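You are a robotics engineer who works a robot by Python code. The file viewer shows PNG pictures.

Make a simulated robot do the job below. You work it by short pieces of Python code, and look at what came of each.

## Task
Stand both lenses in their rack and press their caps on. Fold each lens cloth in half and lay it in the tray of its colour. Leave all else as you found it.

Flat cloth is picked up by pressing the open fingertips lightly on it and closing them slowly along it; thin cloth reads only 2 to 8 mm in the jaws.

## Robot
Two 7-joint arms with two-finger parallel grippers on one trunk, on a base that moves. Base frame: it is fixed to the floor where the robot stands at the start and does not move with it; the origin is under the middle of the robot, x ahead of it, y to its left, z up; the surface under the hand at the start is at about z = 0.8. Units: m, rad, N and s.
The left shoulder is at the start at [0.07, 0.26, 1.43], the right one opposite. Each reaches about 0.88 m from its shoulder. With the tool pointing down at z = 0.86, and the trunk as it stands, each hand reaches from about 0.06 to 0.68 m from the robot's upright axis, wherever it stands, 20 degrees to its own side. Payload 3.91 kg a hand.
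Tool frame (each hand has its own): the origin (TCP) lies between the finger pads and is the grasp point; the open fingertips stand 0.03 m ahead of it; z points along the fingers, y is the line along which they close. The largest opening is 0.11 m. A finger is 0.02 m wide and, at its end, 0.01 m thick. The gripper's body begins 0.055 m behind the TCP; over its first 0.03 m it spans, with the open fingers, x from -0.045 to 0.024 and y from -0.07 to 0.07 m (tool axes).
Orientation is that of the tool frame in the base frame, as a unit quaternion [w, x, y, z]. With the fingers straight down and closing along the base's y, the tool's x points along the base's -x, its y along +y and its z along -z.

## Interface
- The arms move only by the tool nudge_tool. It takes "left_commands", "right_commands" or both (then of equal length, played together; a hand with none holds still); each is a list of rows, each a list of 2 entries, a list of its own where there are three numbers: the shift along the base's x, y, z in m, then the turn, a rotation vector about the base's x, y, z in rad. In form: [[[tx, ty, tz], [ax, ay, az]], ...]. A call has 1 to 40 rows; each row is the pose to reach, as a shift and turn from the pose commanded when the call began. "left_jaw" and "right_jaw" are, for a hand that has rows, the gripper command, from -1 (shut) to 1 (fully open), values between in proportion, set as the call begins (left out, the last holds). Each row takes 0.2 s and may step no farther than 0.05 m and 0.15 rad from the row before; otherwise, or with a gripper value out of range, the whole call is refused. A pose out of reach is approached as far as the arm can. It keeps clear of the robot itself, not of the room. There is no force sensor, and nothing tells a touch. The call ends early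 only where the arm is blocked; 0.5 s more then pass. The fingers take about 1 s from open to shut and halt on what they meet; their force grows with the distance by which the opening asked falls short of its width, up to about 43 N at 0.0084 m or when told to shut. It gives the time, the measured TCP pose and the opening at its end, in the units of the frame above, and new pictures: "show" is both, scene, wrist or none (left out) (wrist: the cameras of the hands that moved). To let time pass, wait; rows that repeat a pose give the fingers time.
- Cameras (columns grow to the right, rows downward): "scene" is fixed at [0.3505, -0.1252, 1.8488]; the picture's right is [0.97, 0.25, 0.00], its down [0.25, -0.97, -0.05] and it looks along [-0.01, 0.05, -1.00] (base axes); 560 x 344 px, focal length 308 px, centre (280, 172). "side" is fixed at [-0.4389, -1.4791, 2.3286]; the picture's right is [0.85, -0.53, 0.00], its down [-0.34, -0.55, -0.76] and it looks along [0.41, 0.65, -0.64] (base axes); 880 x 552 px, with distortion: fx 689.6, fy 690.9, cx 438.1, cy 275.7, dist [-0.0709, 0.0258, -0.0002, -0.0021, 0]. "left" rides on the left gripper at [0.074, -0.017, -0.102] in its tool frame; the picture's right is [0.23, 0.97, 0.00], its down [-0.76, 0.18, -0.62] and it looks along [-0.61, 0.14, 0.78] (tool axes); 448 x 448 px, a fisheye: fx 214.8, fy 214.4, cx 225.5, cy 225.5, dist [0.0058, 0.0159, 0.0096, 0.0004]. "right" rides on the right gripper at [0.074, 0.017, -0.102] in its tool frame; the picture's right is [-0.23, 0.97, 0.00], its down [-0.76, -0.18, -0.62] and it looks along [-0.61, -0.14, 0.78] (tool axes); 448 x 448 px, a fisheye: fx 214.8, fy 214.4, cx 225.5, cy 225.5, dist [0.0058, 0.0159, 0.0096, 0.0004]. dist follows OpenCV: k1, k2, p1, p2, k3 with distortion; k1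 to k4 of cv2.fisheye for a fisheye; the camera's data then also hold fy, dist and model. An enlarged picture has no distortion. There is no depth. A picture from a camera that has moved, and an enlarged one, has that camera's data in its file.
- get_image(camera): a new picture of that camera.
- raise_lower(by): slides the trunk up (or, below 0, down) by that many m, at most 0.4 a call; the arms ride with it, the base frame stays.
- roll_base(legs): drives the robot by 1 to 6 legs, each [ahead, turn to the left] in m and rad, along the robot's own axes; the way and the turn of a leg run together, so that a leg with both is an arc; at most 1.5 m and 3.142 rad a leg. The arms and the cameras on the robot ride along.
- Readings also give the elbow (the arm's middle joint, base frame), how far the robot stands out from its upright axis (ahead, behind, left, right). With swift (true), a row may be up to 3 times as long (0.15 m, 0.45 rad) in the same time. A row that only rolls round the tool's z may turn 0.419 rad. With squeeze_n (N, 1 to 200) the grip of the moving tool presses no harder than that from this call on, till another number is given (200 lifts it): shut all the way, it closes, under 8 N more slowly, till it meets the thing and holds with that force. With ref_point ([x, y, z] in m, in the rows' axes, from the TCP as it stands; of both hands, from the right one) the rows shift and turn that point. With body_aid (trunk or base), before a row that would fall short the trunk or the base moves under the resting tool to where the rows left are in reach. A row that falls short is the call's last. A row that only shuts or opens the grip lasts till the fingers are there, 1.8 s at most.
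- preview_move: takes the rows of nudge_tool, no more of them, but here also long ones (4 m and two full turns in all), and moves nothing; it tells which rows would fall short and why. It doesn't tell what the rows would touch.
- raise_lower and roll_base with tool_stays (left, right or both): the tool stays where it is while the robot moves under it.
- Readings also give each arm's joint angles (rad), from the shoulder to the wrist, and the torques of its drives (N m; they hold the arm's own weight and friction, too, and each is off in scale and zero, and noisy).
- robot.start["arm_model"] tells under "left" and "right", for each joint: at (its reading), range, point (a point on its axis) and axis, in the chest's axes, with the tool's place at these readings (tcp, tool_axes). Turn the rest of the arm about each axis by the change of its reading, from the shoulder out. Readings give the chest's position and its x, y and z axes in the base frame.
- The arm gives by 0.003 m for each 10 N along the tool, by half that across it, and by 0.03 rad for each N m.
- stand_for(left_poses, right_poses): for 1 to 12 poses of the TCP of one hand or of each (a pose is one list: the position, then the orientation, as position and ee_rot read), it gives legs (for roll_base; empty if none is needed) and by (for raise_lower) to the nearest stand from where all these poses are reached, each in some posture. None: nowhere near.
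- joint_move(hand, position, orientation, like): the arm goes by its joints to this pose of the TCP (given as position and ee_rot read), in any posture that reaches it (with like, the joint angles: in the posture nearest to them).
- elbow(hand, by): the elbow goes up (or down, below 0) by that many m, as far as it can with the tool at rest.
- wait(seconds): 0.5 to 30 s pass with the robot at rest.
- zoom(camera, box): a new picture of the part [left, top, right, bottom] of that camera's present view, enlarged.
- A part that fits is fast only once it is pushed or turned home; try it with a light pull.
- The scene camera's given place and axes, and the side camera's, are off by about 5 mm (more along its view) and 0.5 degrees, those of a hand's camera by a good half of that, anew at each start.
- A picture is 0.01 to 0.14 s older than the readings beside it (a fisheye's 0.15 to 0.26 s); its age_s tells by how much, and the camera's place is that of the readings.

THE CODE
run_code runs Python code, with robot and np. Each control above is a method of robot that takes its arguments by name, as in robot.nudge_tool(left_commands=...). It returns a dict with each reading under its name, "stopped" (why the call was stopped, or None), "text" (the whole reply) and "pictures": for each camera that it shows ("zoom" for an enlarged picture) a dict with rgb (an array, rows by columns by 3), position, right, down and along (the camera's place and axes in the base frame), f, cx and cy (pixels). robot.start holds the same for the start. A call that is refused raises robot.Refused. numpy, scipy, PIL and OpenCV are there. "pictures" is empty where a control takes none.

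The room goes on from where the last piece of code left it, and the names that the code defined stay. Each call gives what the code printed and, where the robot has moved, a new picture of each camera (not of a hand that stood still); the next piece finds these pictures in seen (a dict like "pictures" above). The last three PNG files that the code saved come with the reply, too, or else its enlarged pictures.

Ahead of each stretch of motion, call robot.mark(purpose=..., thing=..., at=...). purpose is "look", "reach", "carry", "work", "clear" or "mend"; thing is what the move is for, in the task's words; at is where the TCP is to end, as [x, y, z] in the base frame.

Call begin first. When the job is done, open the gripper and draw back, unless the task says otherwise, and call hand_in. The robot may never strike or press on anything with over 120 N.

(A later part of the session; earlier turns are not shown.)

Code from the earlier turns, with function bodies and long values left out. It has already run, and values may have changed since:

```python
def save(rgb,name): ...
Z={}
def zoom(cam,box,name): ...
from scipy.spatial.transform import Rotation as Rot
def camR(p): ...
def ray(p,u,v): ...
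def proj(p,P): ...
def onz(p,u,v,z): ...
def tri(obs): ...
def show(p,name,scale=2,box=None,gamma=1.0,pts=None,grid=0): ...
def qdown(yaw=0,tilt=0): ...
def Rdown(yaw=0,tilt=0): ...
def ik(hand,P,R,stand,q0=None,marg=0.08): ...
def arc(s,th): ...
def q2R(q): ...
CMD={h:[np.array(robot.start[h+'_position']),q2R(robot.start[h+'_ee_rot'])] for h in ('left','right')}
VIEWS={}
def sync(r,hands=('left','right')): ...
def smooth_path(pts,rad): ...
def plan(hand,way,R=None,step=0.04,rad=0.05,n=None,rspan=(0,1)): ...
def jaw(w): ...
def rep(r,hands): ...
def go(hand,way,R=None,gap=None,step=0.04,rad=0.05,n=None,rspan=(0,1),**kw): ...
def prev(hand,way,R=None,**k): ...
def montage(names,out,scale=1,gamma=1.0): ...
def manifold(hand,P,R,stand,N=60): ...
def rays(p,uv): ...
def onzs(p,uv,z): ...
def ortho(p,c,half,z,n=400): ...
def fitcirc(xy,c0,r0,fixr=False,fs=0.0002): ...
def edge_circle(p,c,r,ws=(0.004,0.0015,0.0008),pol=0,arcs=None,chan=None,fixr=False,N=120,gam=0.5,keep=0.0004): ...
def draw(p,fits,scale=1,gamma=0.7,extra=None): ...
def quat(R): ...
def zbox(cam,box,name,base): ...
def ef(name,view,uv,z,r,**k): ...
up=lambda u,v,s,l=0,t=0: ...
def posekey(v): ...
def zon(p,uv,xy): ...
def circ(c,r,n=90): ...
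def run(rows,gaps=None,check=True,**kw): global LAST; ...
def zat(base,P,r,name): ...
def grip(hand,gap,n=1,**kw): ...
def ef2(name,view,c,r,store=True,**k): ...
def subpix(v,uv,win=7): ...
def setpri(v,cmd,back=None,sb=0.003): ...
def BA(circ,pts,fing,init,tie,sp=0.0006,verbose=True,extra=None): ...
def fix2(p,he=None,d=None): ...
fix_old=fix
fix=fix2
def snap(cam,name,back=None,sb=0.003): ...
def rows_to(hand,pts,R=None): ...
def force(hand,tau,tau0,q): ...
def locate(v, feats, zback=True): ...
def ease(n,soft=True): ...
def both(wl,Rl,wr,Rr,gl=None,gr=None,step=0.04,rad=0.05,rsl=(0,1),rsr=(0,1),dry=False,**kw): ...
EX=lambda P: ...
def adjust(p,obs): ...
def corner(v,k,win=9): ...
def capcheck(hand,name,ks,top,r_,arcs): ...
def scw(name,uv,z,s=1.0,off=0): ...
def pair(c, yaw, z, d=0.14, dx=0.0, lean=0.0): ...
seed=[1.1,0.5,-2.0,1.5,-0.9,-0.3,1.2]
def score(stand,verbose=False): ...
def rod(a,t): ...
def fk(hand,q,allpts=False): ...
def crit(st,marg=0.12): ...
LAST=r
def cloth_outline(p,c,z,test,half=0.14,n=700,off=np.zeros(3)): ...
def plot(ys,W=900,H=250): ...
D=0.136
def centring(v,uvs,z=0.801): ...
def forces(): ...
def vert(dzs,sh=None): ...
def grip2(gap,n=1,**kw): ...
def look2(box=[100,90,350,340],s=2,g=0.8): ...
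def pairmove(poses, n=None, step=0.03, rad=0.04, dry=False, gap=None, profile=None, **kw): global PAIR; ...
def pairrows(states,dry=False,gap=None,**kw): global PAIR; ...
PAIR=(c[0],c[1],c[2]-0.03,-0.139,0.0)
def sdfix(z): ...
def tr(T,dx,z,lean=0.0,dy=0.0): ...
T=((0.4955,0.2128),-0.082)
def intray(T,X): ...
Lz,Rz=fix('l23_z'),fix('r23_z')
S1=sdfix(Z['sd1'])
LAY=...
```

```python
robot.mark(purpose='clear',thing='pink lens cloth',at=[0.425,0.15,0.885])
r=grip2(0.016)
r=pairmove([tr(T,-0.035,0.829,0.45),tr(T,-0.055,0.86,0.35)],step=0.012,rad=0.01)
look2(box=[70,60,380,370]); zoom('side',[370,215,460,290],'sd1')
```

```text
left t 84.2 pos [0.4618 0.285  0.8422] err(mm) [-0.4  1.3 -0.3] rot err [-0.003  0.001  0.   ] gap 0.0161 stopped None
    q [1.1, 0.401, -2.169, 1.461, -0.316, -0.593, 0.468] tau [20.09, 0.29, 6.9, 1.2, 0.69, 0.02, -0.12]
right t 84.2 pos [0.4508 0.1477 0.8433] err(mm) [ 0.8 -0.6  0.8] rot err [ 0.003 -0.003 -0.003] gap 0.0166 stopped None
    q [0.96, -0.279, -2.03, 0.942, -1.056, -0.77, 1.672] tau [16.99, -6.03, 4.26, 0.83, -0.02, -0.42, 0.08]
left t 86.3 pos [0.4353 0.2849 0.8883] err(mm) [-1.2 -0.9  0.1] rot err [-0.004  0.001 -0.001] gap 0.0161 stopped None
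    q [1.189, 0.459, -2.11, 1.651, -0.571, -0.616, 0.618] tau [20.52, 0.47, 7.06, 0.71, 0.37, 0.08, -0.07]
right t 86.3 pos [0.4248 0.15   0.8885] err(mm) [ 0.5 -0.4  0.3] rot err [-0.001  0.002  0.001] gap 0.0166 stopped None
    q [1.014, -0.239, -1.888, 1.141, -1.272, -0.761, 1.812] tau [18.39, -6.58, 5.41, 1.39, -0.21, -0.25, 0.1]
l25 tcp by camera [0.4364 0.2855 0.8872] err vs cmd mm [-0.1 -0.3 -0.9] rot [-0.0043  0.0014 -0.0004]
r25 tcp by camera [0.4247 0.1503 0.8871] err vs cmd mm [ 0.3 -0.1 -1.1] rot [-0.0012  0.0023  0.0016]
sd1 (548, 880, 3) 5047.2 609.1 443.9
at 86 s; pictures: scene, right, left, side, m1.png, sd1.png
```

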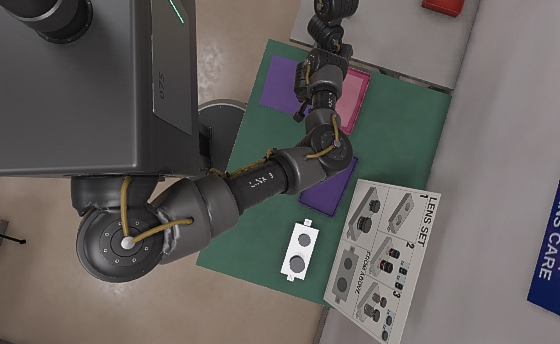

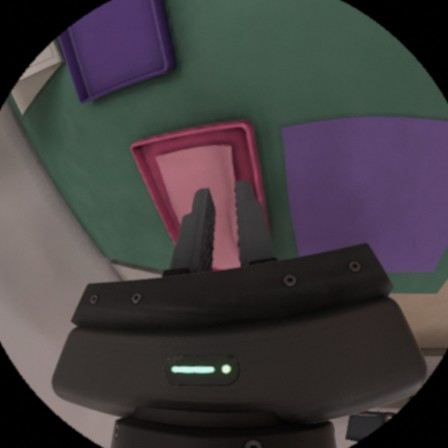

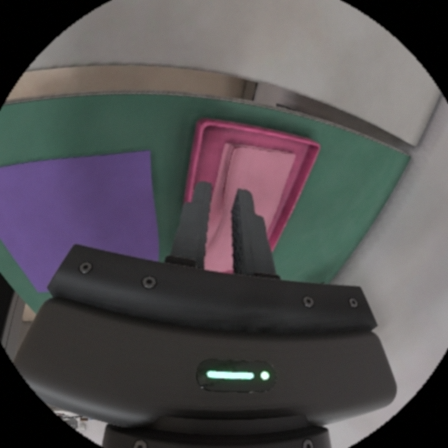

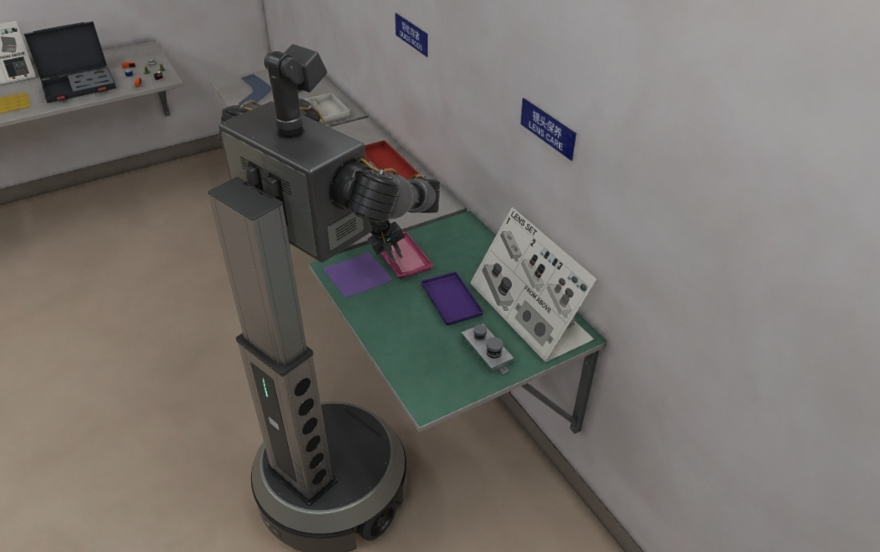

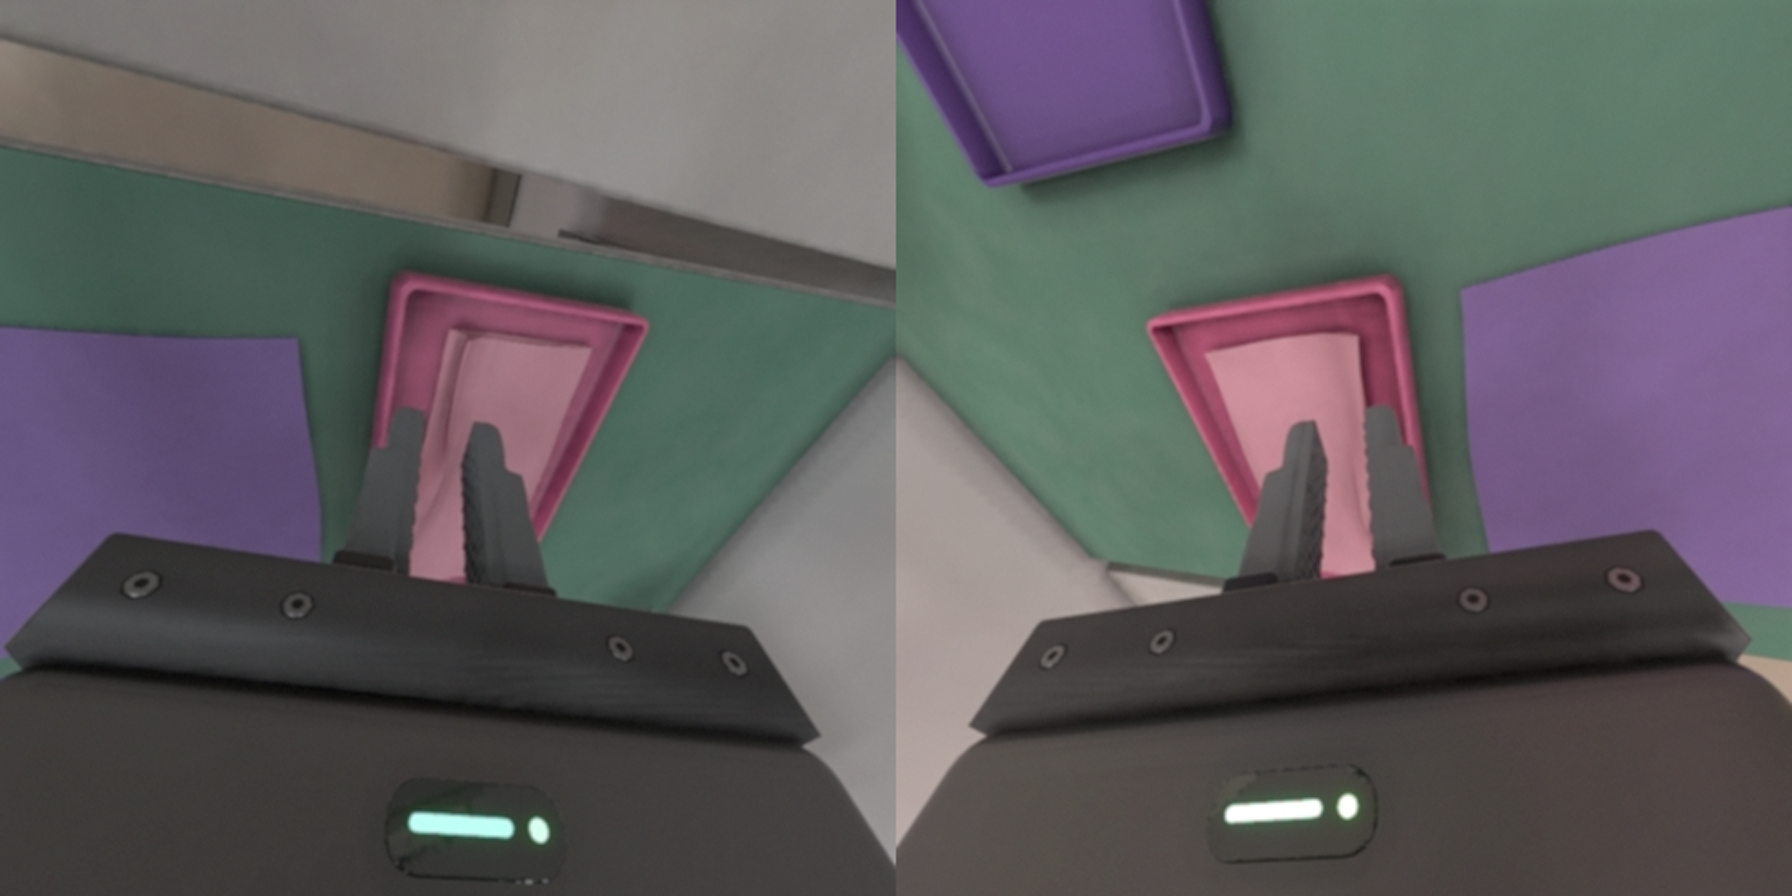

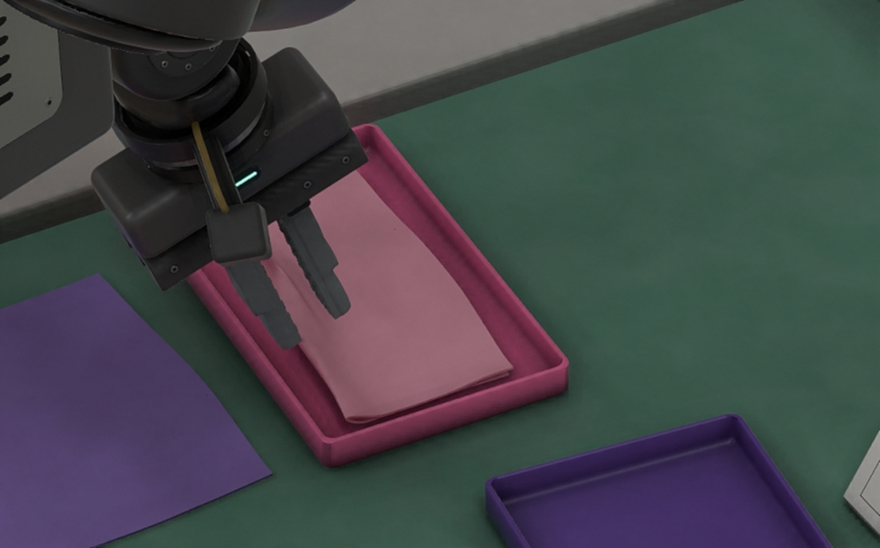

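```python
zbox('left',[195,125,315,245],'a',VIEWS['l25']); zbox('right',[140,125,260,245],'b',VIEWS['r25']); zbox('left',[210,135,250,175],'c',VIEWS['l25'])
montage(['a','b','c'],'m1',1.4,gamma=0.9)
Lz,Rz=fix('l25_z'),fix('r25_z')
for p,uv in [(Lz,(450,330)),(Lz,(468,335)),(Lz,(591,346)),(Rz,(1206-896,352)),(Rz,(1358-896,335))]: print(intray(T,onz(p,*up(*uv,2),0.807)))
```

```text
[-0.039   0.0902  0.807 ]
[-0.0298  0.089   0.807 ]
[0.0408 0.0909 0.807 ]
[ 0.0401 -0.0876  0.807 ]
[-0.0469 -0.0874  0.807 ]
at 86 s; pictures: m1.png
```

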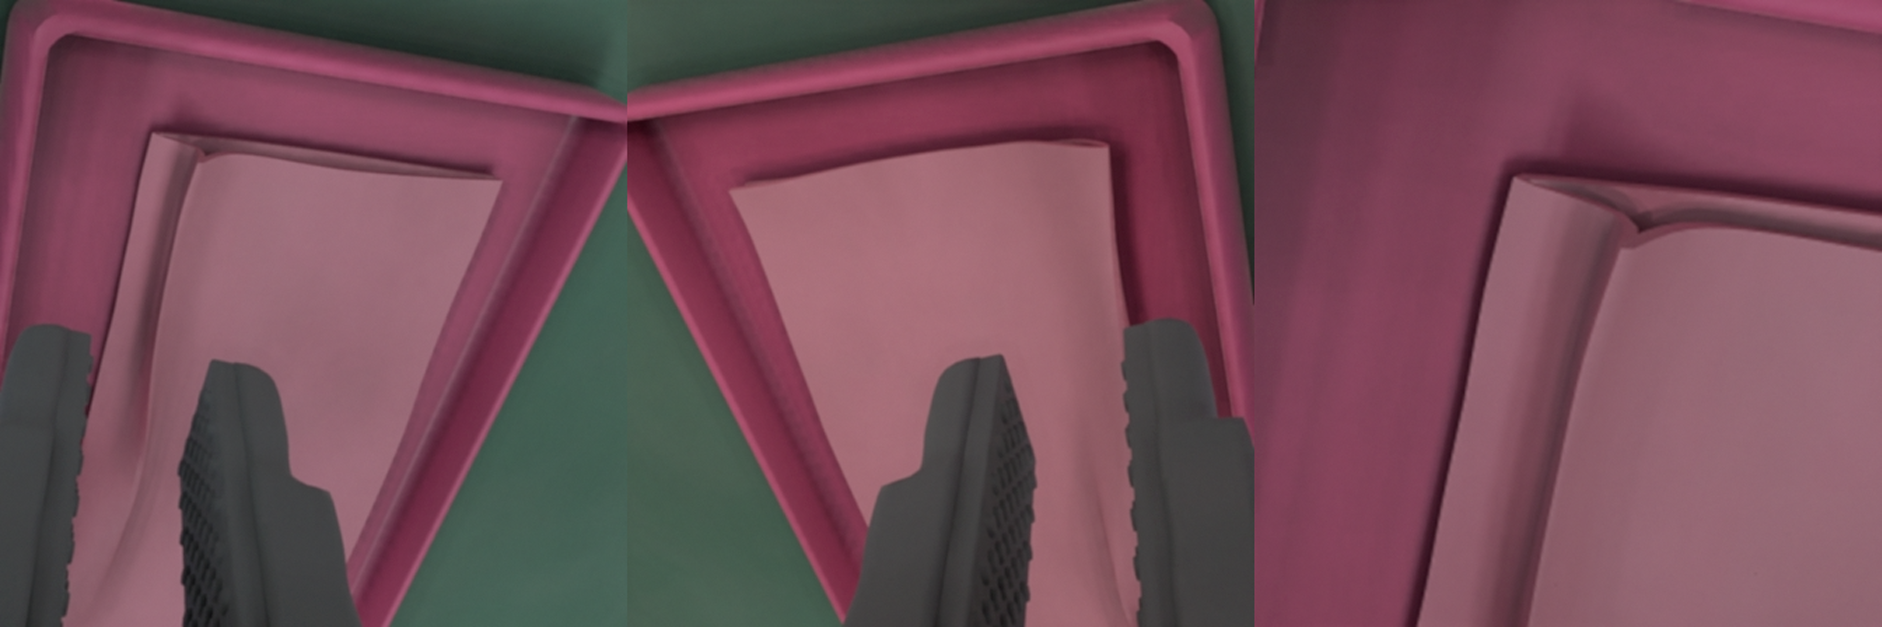

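```python
C2=((0.3100,0.2118),-0.016)
pairmove([tr(C2,0.01,0.86),tr(C2,0,0.799),tr(C2,0,0.90)],dry=True,rad=0.005)
robot.mark(purpose='reach',thing='purple lens cloth',at=[0.309,0.144,0.83])
r=pairmove([tr(C2,0.005,0.852,0.03),tr(C2,0,0.812)],gap=0.039,step=0.028,rad=0.03)
a,b=look2(box=[70,60,380,370])
TAU={h:LAST[h+'_joint torques'] for h in('left','right')}
```

```text
14 every row is in reach
left t 88.6 pos [0.3099 0.2804 0.8416] err(mm) [-1.7  0.7 -0.4] rot err [ 0.001 -0.004 -0.001] gap 0.0394 stopped None
    q [1.084, 0.438, -2.126, 1.689, -0.836, -0.522, 0.864] tau [17.87, 1.03, 6.54, 2.68, -0.01, 0.09, -0.05]
right t 88.6 pos [0.3087 0.1445 0.8413] err(mm) [ 0.3  0.6 -0.7] rot err [-0.003 -0.003 -0.001] gap 0.0395 stopped None
    q [0.855, -0.209, -1.831, 1.171, -1.192, -0.606, 1.67] tau [15.48, -6.5, 4.68, 3.32, 0.01, -0.12, 0.14]
l26 tcp by camera [0.3103 0.2797 0.8412] err vs cmd mm [-1.3  0.  -0.8] rot [ 0.0012 -0.0059 -0.0016]
r26 tcp by camera [0.3085 0.1441 0.8407] err vs cmd mm [ 0.1  0.2 -1.3] rot [-0.0012 -0.0002  0.0012]
at 89 s; pictures: scene, right, left, side, m1.png
```

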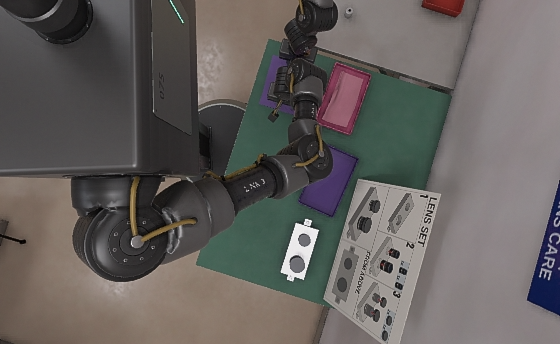

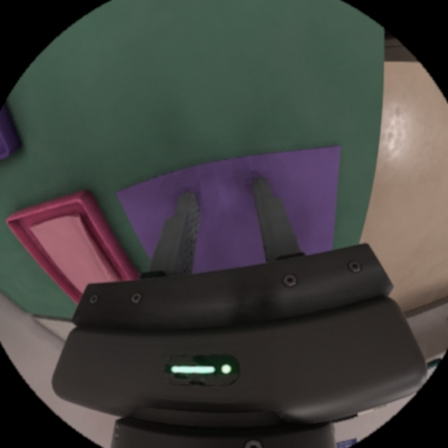

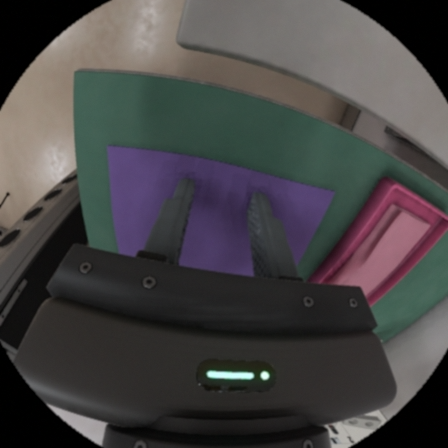

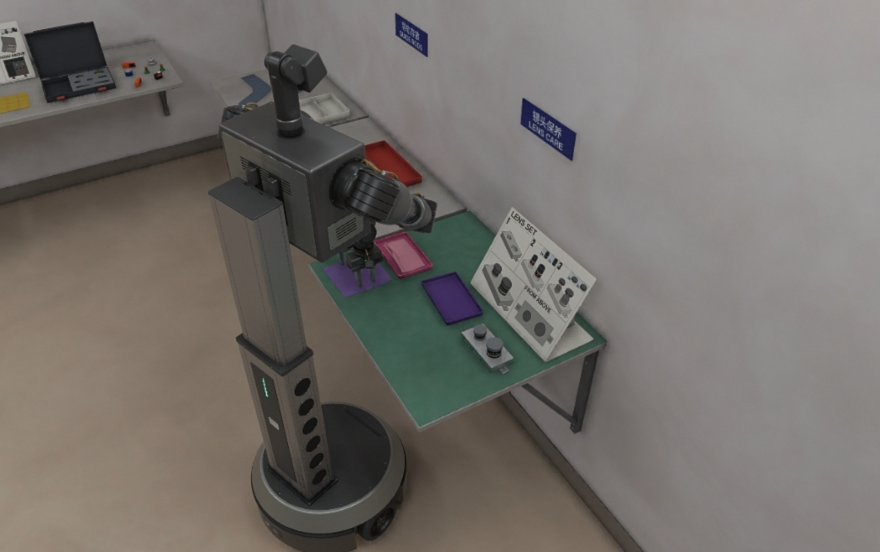

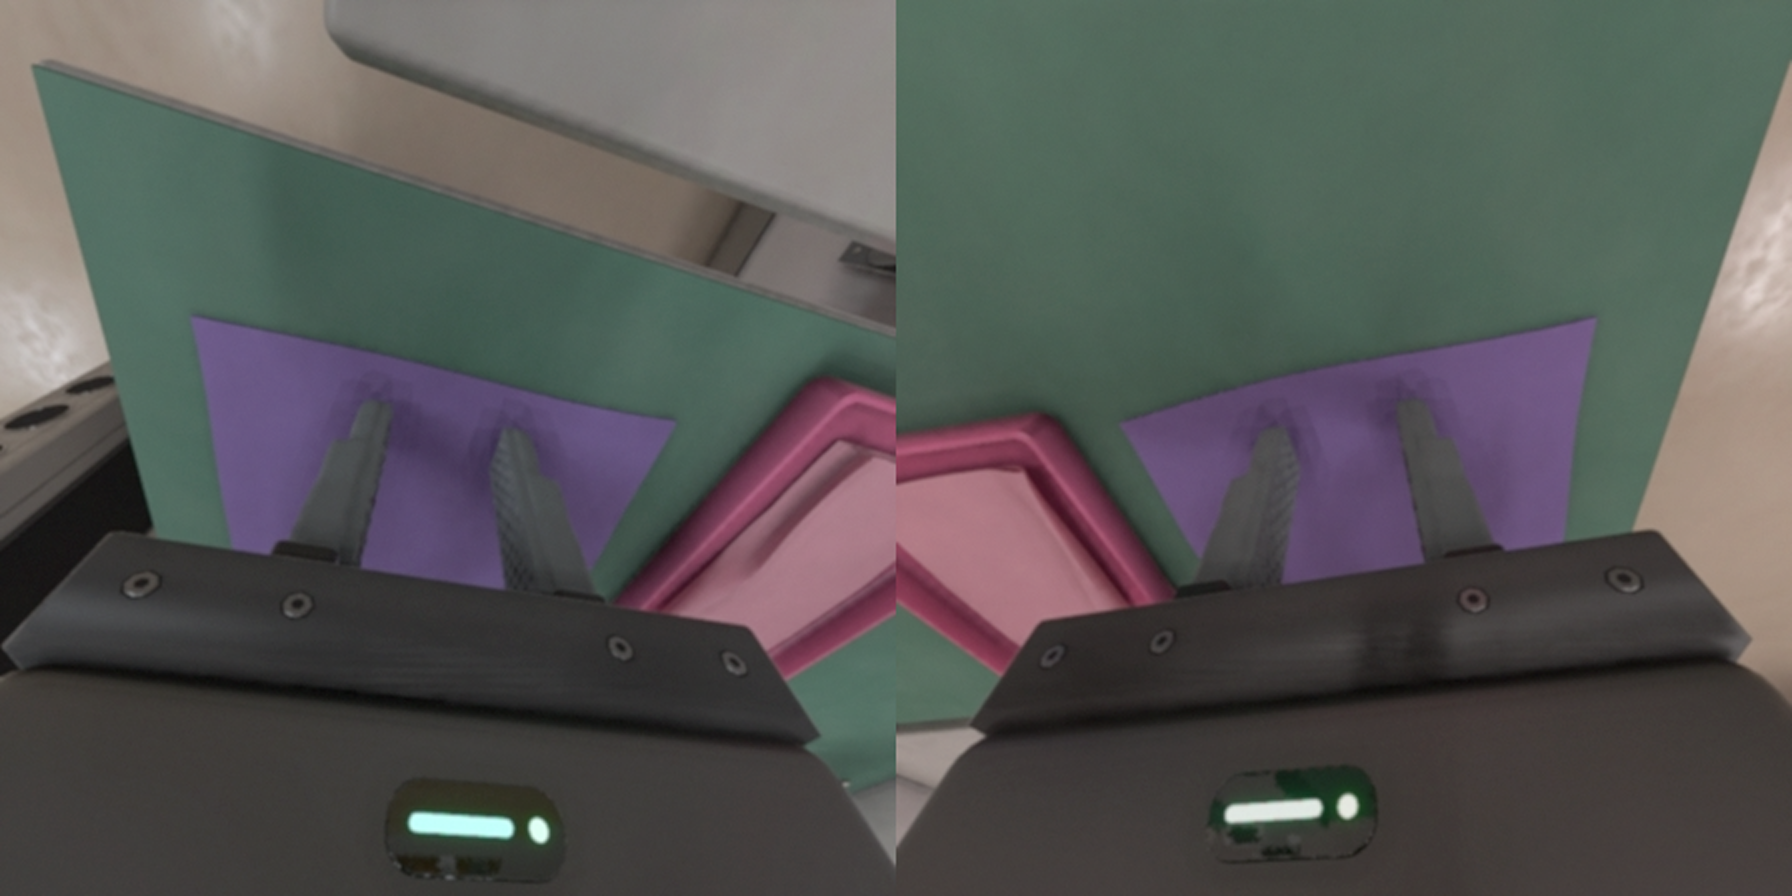

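```python
Xl=centring('l26_z',[up(191,315,2),up(677,420,2)]); Xr=centring('r26_z',[up(1120-896,423,2),up(1597-896,318,2)])
sh={'left':CMD['left'][1]@[0,Xl[:,1].mean(),0],'right':CMD['right'][1]@[0,Xr[:,1].mean(),0]}; print(sh)
if max(abs(Xl[:,1].mean()),abs(Xr[:,1].mean()))<0.004:
    r=run(vert([-0.004,-0.008,-0.011,-0.0126,-0.0128],sh)); forces()
    PAIR=(PAIR[0],PAIR[1],PAIR[2]-0.0128,PAIR[3],0.0)
    robot.mark(purpose='work',thing='purple lens cloth',at=[float(v) for v in CMD['right'][0]])
    r=grip2(0.0,squeeze_n=7); forces(); look2()
```

```text
l26_z corners in tool [ 0.0213 -0.0898  0.0402  0.0219  0.0877  0.0412] width 0.1775 mid y -0.001
r26_z corners in tool [ 0.0201 -0.0868  0.0406  0.0197  0.0905  0.0405] width 0.1772 mid y 0.0019
{'left': array([-0.001,  0.   , -0.   ]), 'right': array([-0.0019,  0.    , -0.    ])}
left t 89.7 pos [0.3095 0.2807 0.8298] err(mm) [-1.1  1.   0.6] rot err [ 0.001 -0.004 -0.004] gap 0.0392 stopped None
    q [1.063, 0.429, -2.128, 1.651, -0.817, -0.518, 0.838] tau [16.08, -0.37, 5.0, 1.73, 0.0, 0.47, -0.07]
right t 89.7 pos [0.3057 0.1437 0.8312] err(mm) [-0.8 -0.2  2. ] rot err [-0.001 -0.001  0.002] gap 0.0395 stopped None
    q [0.838, -0.216, -1.843, 1.134, -1.157, -0.604, 1.635] tau [13.49, -5.59, 4.04, 2.38, 0.14, 0.25, 0.03]
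left force [-0.4  1.7  8.6]
right force [ 0.2 -1.2  7.1]
left t 93.6 pos [0.3092 0.2803 0.8298] err(mm) [-1.4  0.6  0.6] rot err [-0.    -0.003 -0.001] gap 0.0029 stopped None
    q [1.061, 0.429, -2.124, 1.651, -0.819, -0.518, 0.84] tau [16.51, 1.11, 4.92, 1.32, -0.39, 0.22, -0.08]
right t 93.6 pos [0.3054 0.1442 0.8313] err(mm) [-1.1  0.3  2.1] rot err [0.004 0.001 0.002] gap 0.0027 stopped None
    q [0.85, -0.218, -1.868, 1.143, -1.143, -0.583, 1.648] tau [12.32, -4.79, 2.91, 2.39, 0.07, -0.13, 0.1]
left force [-0.6 -0.5  7. ]
right force [ 1.  -0.6 10.1]
l27 tcp by camera [0.3105 0.2782 0.831 ] err vs cmd mm [-0.1 -1.5  1.8] rot [ 0.001  -0.0036  0.0003]
r27 tcp by camera [0.3056 0.142  0.8314] err vs cmd mm [-0.9 -1.9  2.2] rot [0.0009 0.0027 0.0021]
at 94 s; pictures: scene, right, left, side, m1.png
```

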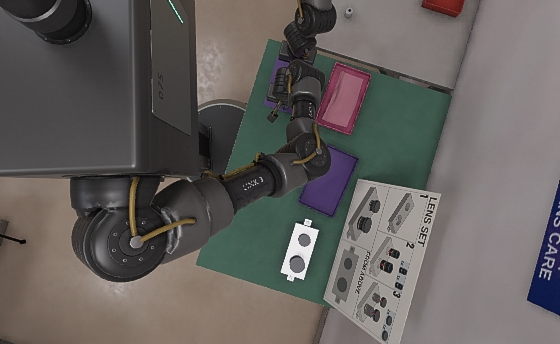

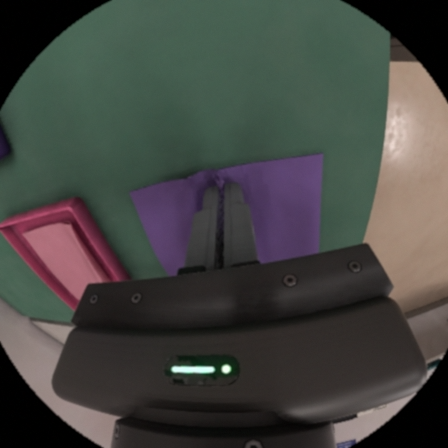

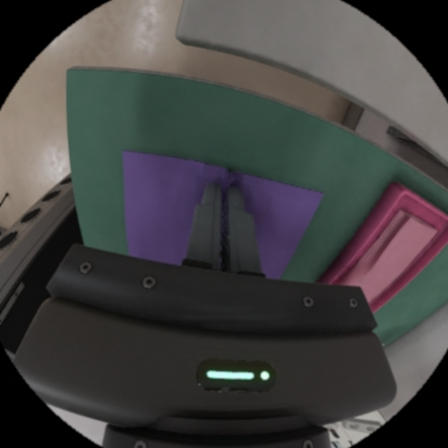

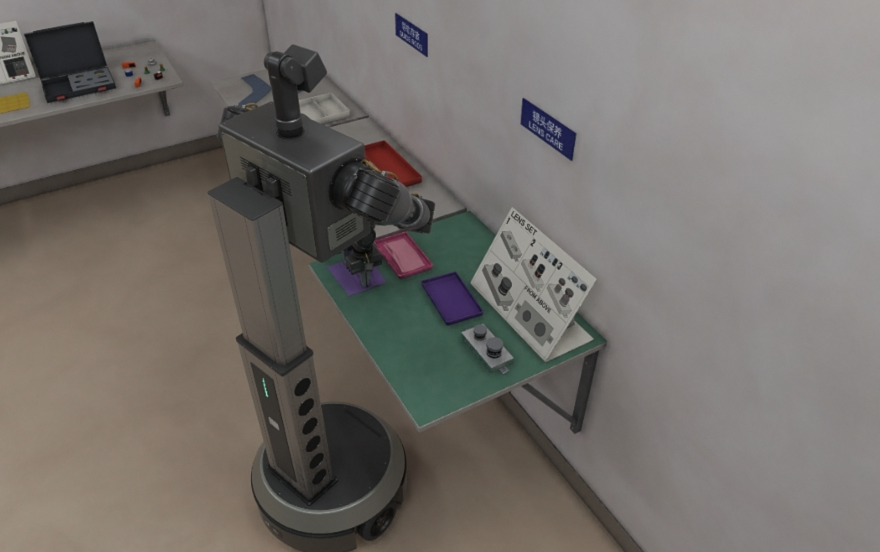

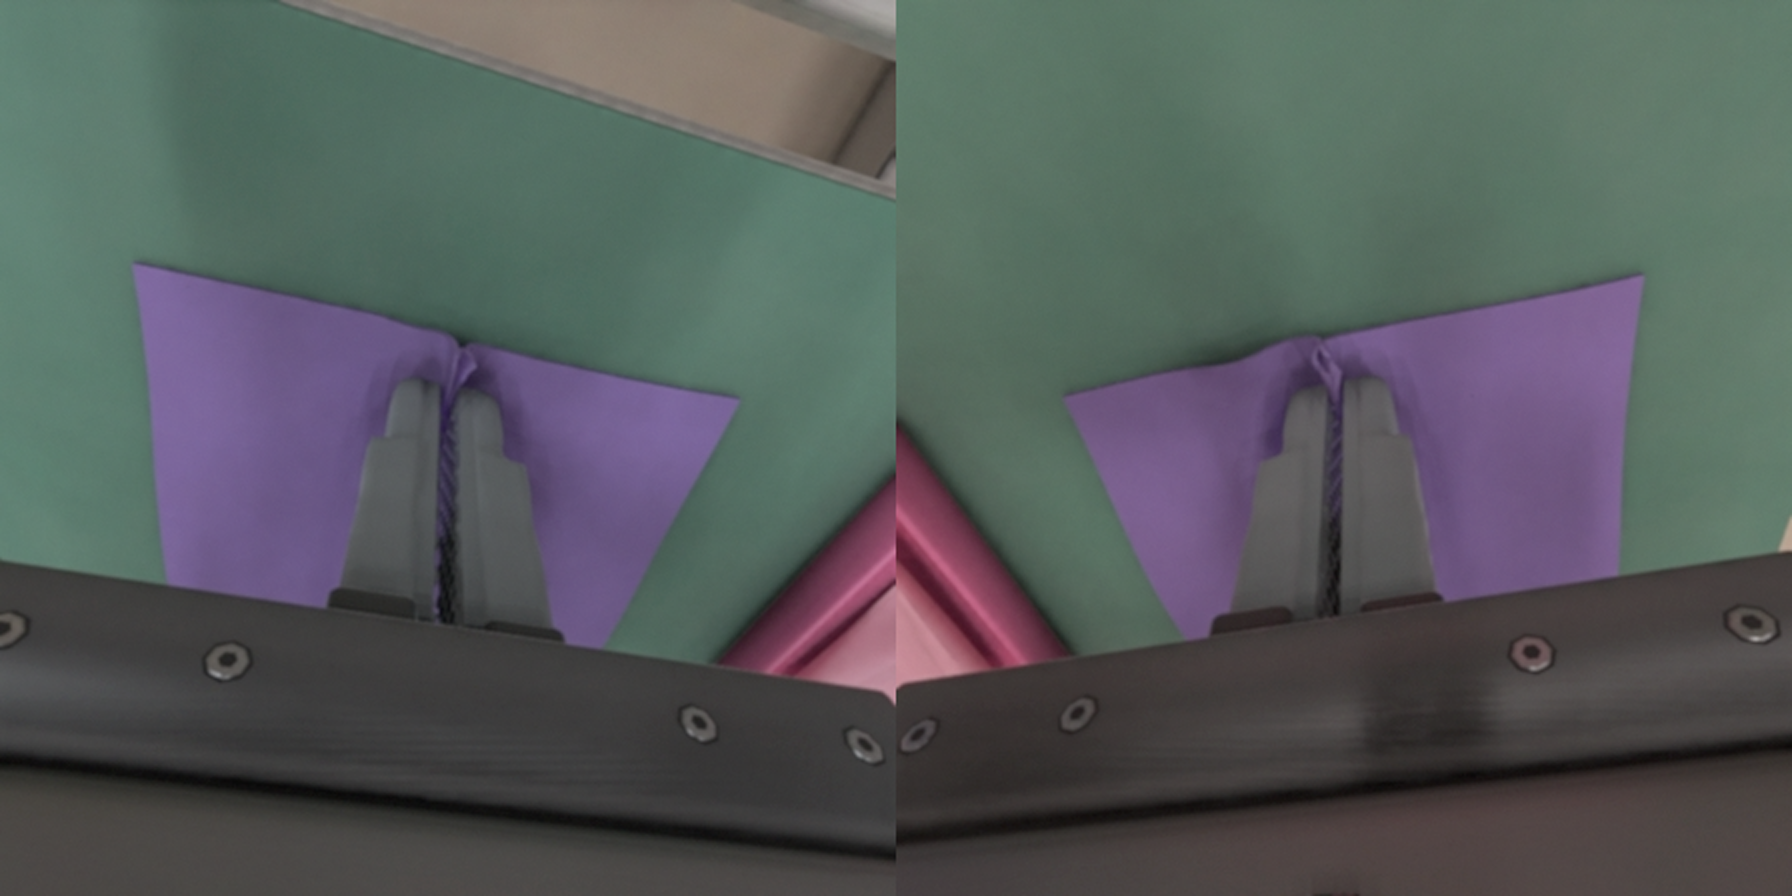

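```python
robot.mark(purpose='work',thing='purple lens cloth',at=[float(v) for v in CMD['right'][0]+[0,0,0.1]])
r=pairmove([(PAIR[0],PAIR[1],0.90,PAIR[3],0)],step=0.016)
look2(); zoom('side',[315,225,415,305],'sd1')
T2=((0.5145,-0.0700),-0.156)
for th in (0.297,0.05,0.0,-0.05):
    st=(0.026,-0.0195,th,0); print(th)
    for s in [tr(T2,0.047,0.90),tr(T2,-0.0265,0.8155,0.45),tr(T2,-0.1,0.90,0.2)]:
        ps=pair(s[:2],s[3],s[2],D,0,s[4])
        for h in ps: q,e,el=ik(h,*ps[h],st,seed,marg=0.12); print('  ',h,round(e,4),q.round(2),el.round(2))
```

```text
left t 95.9 pos [0.31   0.2798 0.9286] err(mm) [-0.6  0.1 -1.4] rot err [-0.001 -0.001  0.002] gap 0.0029 stopped None
    q [1.246, 0.482, -2.08, 1.958, -1.04, -0.51, 1.103] tau [19.55, 0.18, 6.56, 2.08, -0.44, 0.25, -0.13]
right t 95.9 pos [0.307  0.1447 0.9303] err(mm) [0.5 0.8 0.3] rot err [ 0.001  0.001 -0.001] gap 0.0029 stopped None
    q [1.129, -0.25, -1.957, 1.499, -1.269, -0.408, 2.08] tau [16.38, -3.54, 5.34, 1.6, 0.02, 0.12, 0.01]
l28 tcp by camera [0.3113 0.2809 0.9278] err vs cmd mm [ 0.8  1.2 -2.2] rot [ 0.0004 -0.0035  0.0009]
r28 tcp by camera [0.3052 0.1442 0.9302] err vs cmd mm [-1.3  0.2  0.2] rot [0.0022 0.0016 0.0003]
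sd1 (548, 880, 3) 4729.4 941.7 347.4
0.297
   left 0.0659 [ 0.96 -0.28 -1.2   0.66 -1.23 -0.74  0.22] [0.33 0.21 1.22]
   right 0.0 [ 1.24  0.61 -1.92  1.62 -1.04 -0.29  1.43] [ 0.52 -0.34  1.32]
   left 0.0 [ 1.01 -0.26 -2.17  1.06 -0.62 -0.63  0.81] [0.33 0.22 1.22]
   right 0.0001 [ 0.95  0.46 -2.04  1.72 -0.9  -1.1   1.63] [ 0.48 -0.31  1.21]
   left 0.0 [ 1.18 -0.22 -2.    1.44 -1.11 -0.52  1.19] [0.37 0.24 1.28]
   right 0.0001 [ 1.13  0.41 -2.05  2.09 -1.34 -0.84  2.2 ] [ 0.51 -0.28  1.26]
0.05
   left 0.0001 [ 1.25 -0.25 -2.04  0.72 -1.08  0.07  0.86] [0.43 0.14 1.3 ]
   right 0.0 [ 1.27  0.27 -1.92  1.33 -1.08 -0.19  1.27] [ 0.46 -0.33  1.31]
   left 0.0 [ 1.04 -0.01 -2.12  1.32 -0.67 -0.79  1.  ] [0.4  0.23 1.22]
   right 0.0 [ 1.    0.24 -2.06  1.55 -0.85 -0.99  1.42] [ 0.42 -0.32  1.22]
   left 0.0001 [ 1.19  0.01 -1.99  1.67 -1.16 -0.62  1.44] [0.43 0.24 1.28]
   right 0.0 [ 1.16  0.22 -1.99  1.91 -1.29 -0.74  1.93] [ 0.45 -0.31  1.27]
0.0
   left 0.0001 [ 1.26 -0.16 -2.01  0.85 -1.08  0.02  0.92] [0.44 0.15 1.31]
   right 0.0 [ 1.27  0.2  -1.93  1.26 -1.09 -0.16  1.23] [ 0.45 -0.33  1.31]
   left 0.0 [ 1.04  0.03 -2.12  1.36 -0.68 -0.82  1.04] [0.41 0.23 1.22]
   right 0.0 [ 1.01  0.2  -2.06  1.51 -0.83 -0.96  1.38] [ 0.41 -0.33  1.22]
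   left 0.0 [ 1.19  0.05 -1.99  1.71 -1.17 -0.64  1.49] [0.44 0.23 1.28]
   right 0.0 [ 1.16  0.18 -1.99  1.87 -1.28 -0.72  1.87] [ 0.44 -0.32  1.27]
-0.05
   left 0.0 [ 1.27 -0.07 -1.99  0.95 -1.08 -0.03  0.98] [0.46 0.16 1.31]
   right 0.0003 [ 1.27  0.12 -1.93  1.19 -1.09 -0.13  1.19] [ 0.44 -0.32  1.31]
   left 0.0 [ 1.04  0.08 -2.11  1.41 -0.68 -0.85  1.08] [0.43 0.23 1.22]
   right 0.0 [ 1.01  0.15 -2.07  1.48 -0.82 -0.94  1.33] [ 0.39 -0.33  1.22]
   left 0.0 [ 1.19  0.1  -1.99  1.76 -1.18 -0.66  1.54] [0.46 0.23 1.28]
   right 0.0 [ 1.16  0.14 -1.98  1.83 -1.27 -0.7   1.82] [ 0.42 -0.33  1.27]
at 97 s; pictures: scene, right, left, side, m1.png, sd1.png
```

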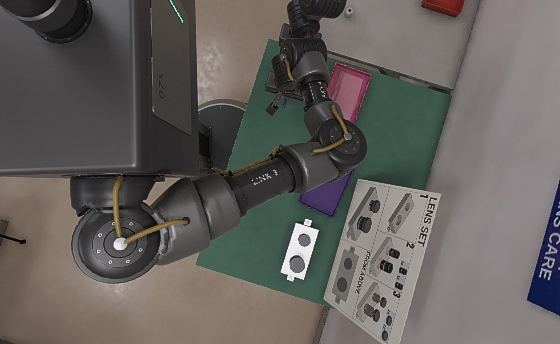

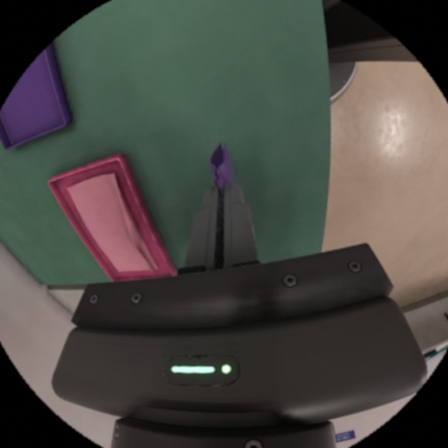

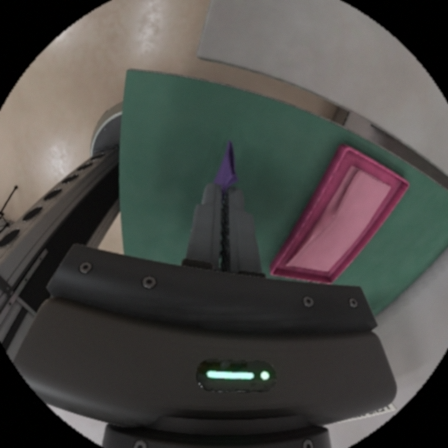

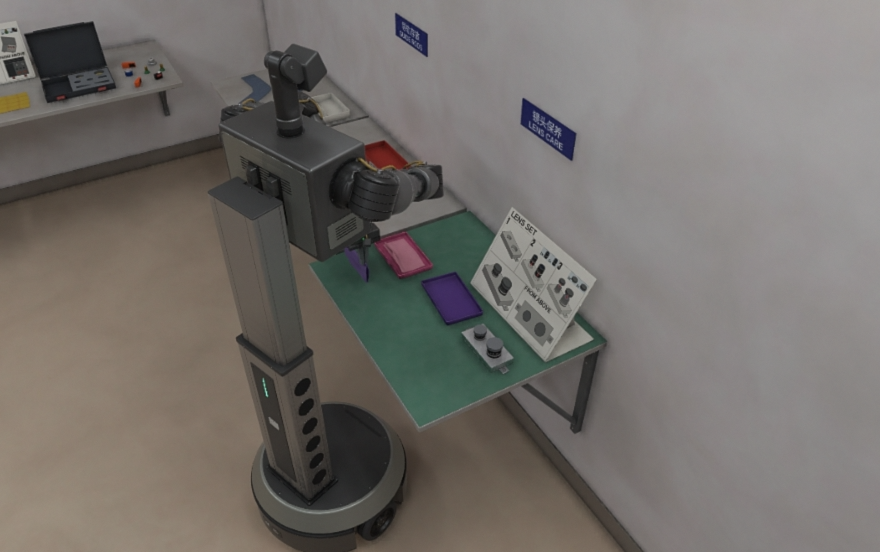

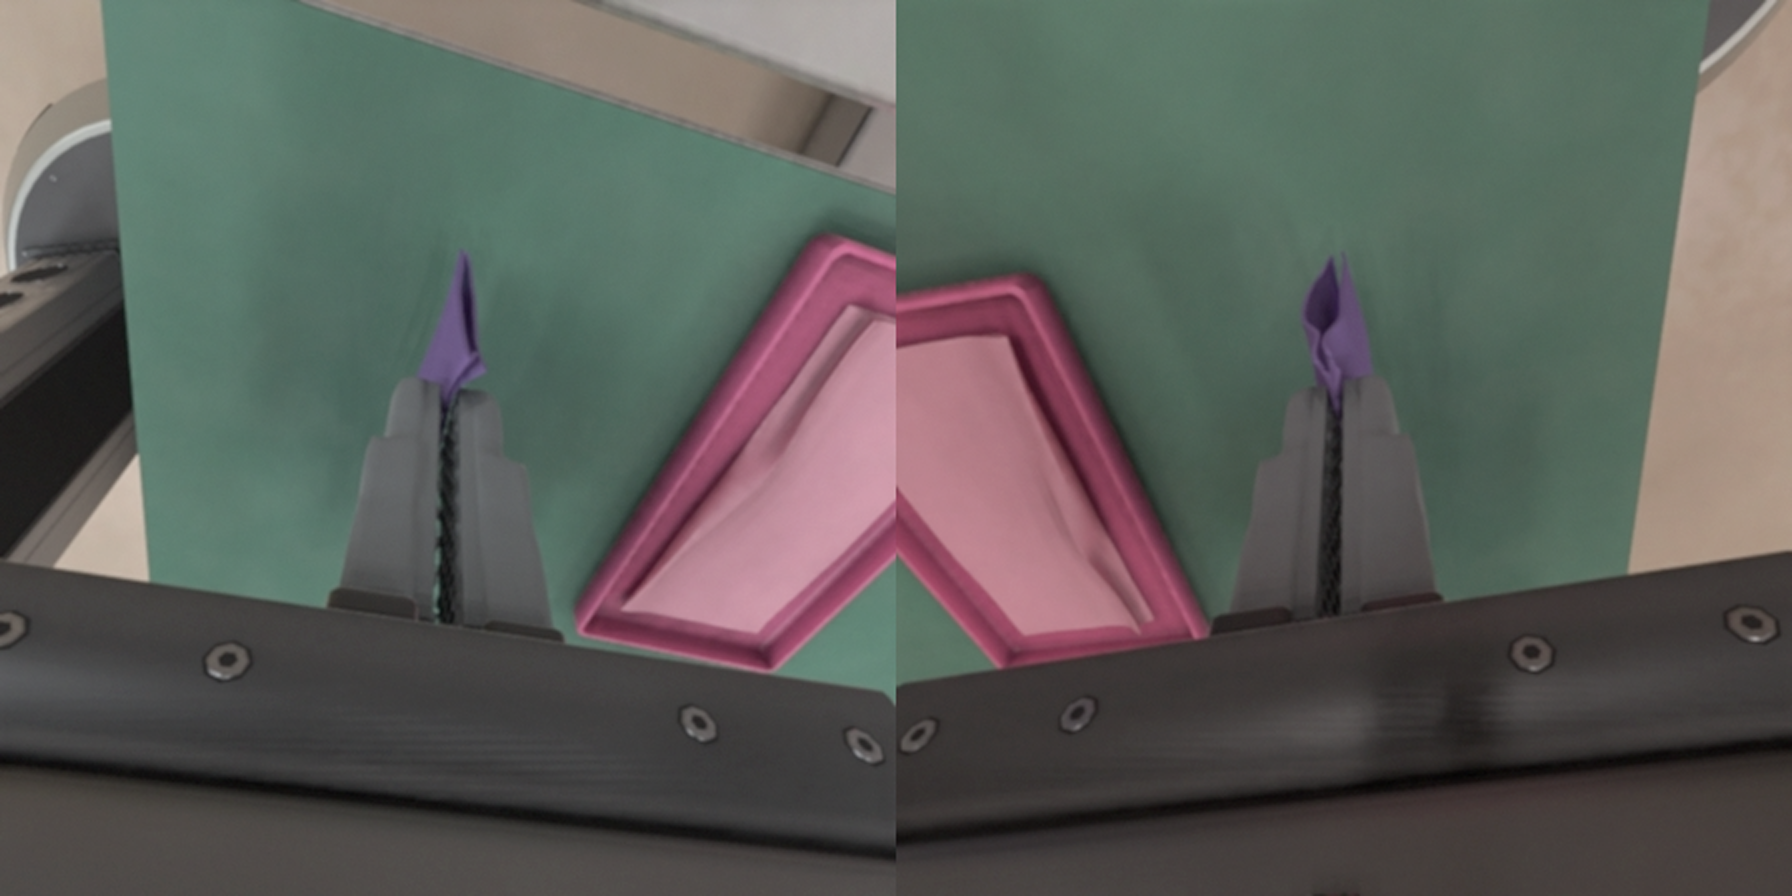

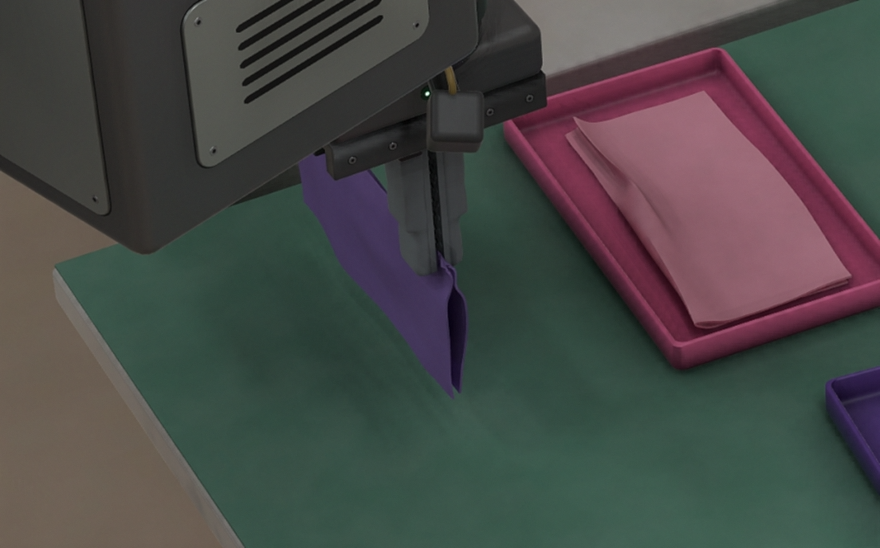

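```python
robot.mark(purpose='carry',thing='purple lens cloth',at=[0.465,-0.13,0.842])
before={h:np.array(LAST[h+'_position']) for h in('left','right')}; h0=LAST['robot x, y, heading']
r=robot.roll_base(legs=[[0.0,-0.33]]); LAST=r; print(r['text'])
h1=r['robot x, y, heading']; dth=h1[2]-h0[2]
snap('left','l29'); snap('right','r29')
Rz_=Rot.from_rotvec([0,0,dth]).as_matrix()
pred={h:Rz_@(CMD[h][0]-[h0[0],h0[1],0])+[h1[0],h1[1],0] for h in('left','right')}
meas={h:(np.array(r[h+'_position'])+fix_old(VIEWS[h[0]+'29'])['tcp'])/2 for h in('left','right')}
off=np.mean([meas[h]-pred[h] for h in pred],0); off[2]=0; print('off',off)
for h in pred: CMD[h]=[pred[h]+off,Rz_@CMD[h][1]]
c=(CMD['left'][0]+CMD['right'][0])/2; PAIR=(c[0],c[1],0.90,PAIR[3]+dth,0.0); print(PAIR)
T2=((0.5155,-0.0700),-0.156)
pairmove([tr(T2,0.047,0.90),tr(T2,0.047,0.878),tr(T2,-0.0265,0.8155,0.45),tr(T2,-0.1,0.90,0.2)],dry=True,rad=0.01)
r=pairmove([tr(T2,0.046,0.90),tr(T2,0.046,0.890)],step=0.028,rad=0.02)
look2(box=[70,60,380,370]); zoom('side',[410,255,500,330],'sd1')
```

```text
time_s: 98.8
left_position: [0.3922, 0.1702, 0.9299]
left_ee_rot: [0.0, 0.818, 0.575, 0.001]
left_finger_gap: 0.0029
left_joint angles: [1.246, 0.482, -2.08, 1.958, -1.042, -0.508, 1.101]
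left_joint torques: [19.01, 0.71, 6.65, 1.5, -0.38, 0.15, -0.08]
left_elbow: [0.4308, 0.3765, 1.3063]
right_position: [0.3452, 0.0429, 0.9282]
right_ee_rot: [0.001, -0.574, 0.819, 0.003]
right_finger_gap: 0.0025
right_joint angles: [1.127, -0.25, -1.955, 1.497, -1.269, -0.408, 2.079]
right_joint torques: [16.68, -3.68, 6.12, 1.94, -0.04, 0.08, 0.02]
right_elbow: [0.409, -0.1718, 1.2665]
trunk travel left (down, up): [-0.94, 0.0]
robot x, y, heading: [0.0229, -0.0177, -0.035]
stands out: [0.466, 0.284, 0.486, 0.33]
chest position: [0.0244, -0.0193, 1.4305]
chest axes: [[0.9994, -0.0352, -0.0003], [0.0352, 0.9994, 0.0005], [0.0003, -0.0005, 1.0]]
l29 tcp by camera [0.3929 0.1707 0.928 ] err vs cmd mm [  82.3 -109.1   -2. ] rot [-0.0023 -0.0021 -0.3302]
r29 tcp by camera [0.3434 0.0437 0.9293] err vs cmd mm [  36.9 -100.2   -0.7] rot [ 0.0024  0.0018 -0.3295]
off [ 0.0034 -0.002   0.    ]
(np.float64(0.36841724458467445), np.float64(0.10687502120813569), 0.9, np.float64(-0.348), 0.0)
21 every row is in reach
left t 102.2 pos [ 0.5721 -0.01    0.9208] err(mm) [-0.3  0.3  0.8] rot err [ 0.001 -0.002 -0.003] gap 0.0029 stopped None
    q [1.237, -0.11, -1.972, 0.857, -1.086, -0.026, 0.902] tau [24.28, -2.43, 6.34, -0.96, -0.23, 0.07, -0.04]
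right t 102.2 pos [ 0.549  -0.1433  0.9198] err(mm) [-0.5  0.6 -0.2] rot err [0.004 0.001 0.003] gap 0.0025 stopped None
    q [1.29, 0.117, -2.032, 1.189, -1.012, -0.086, 1.232] tau [23.31, 0.8, 4.7, -0.04, 0.07, -0.15, 0.06]
l29 tcp by camera [ 0.5718 -0.0103  0.9204] err vs cmd mm [-0.6  0.1  0.4] rot [ 0.0006 -0.001   0.0022]
r29 tcp by camera [ 0.5483 -0.1438  0.9193] err vs cmd mm [-1.2  0.1 -0.7] rot [0.0023 0.0021 0.0024]
sd1 (548, 880, 3) 5047.2 315.9 150.9
at 103 s; pictures: scene, right, left, side, m1.png, sd1.png
```

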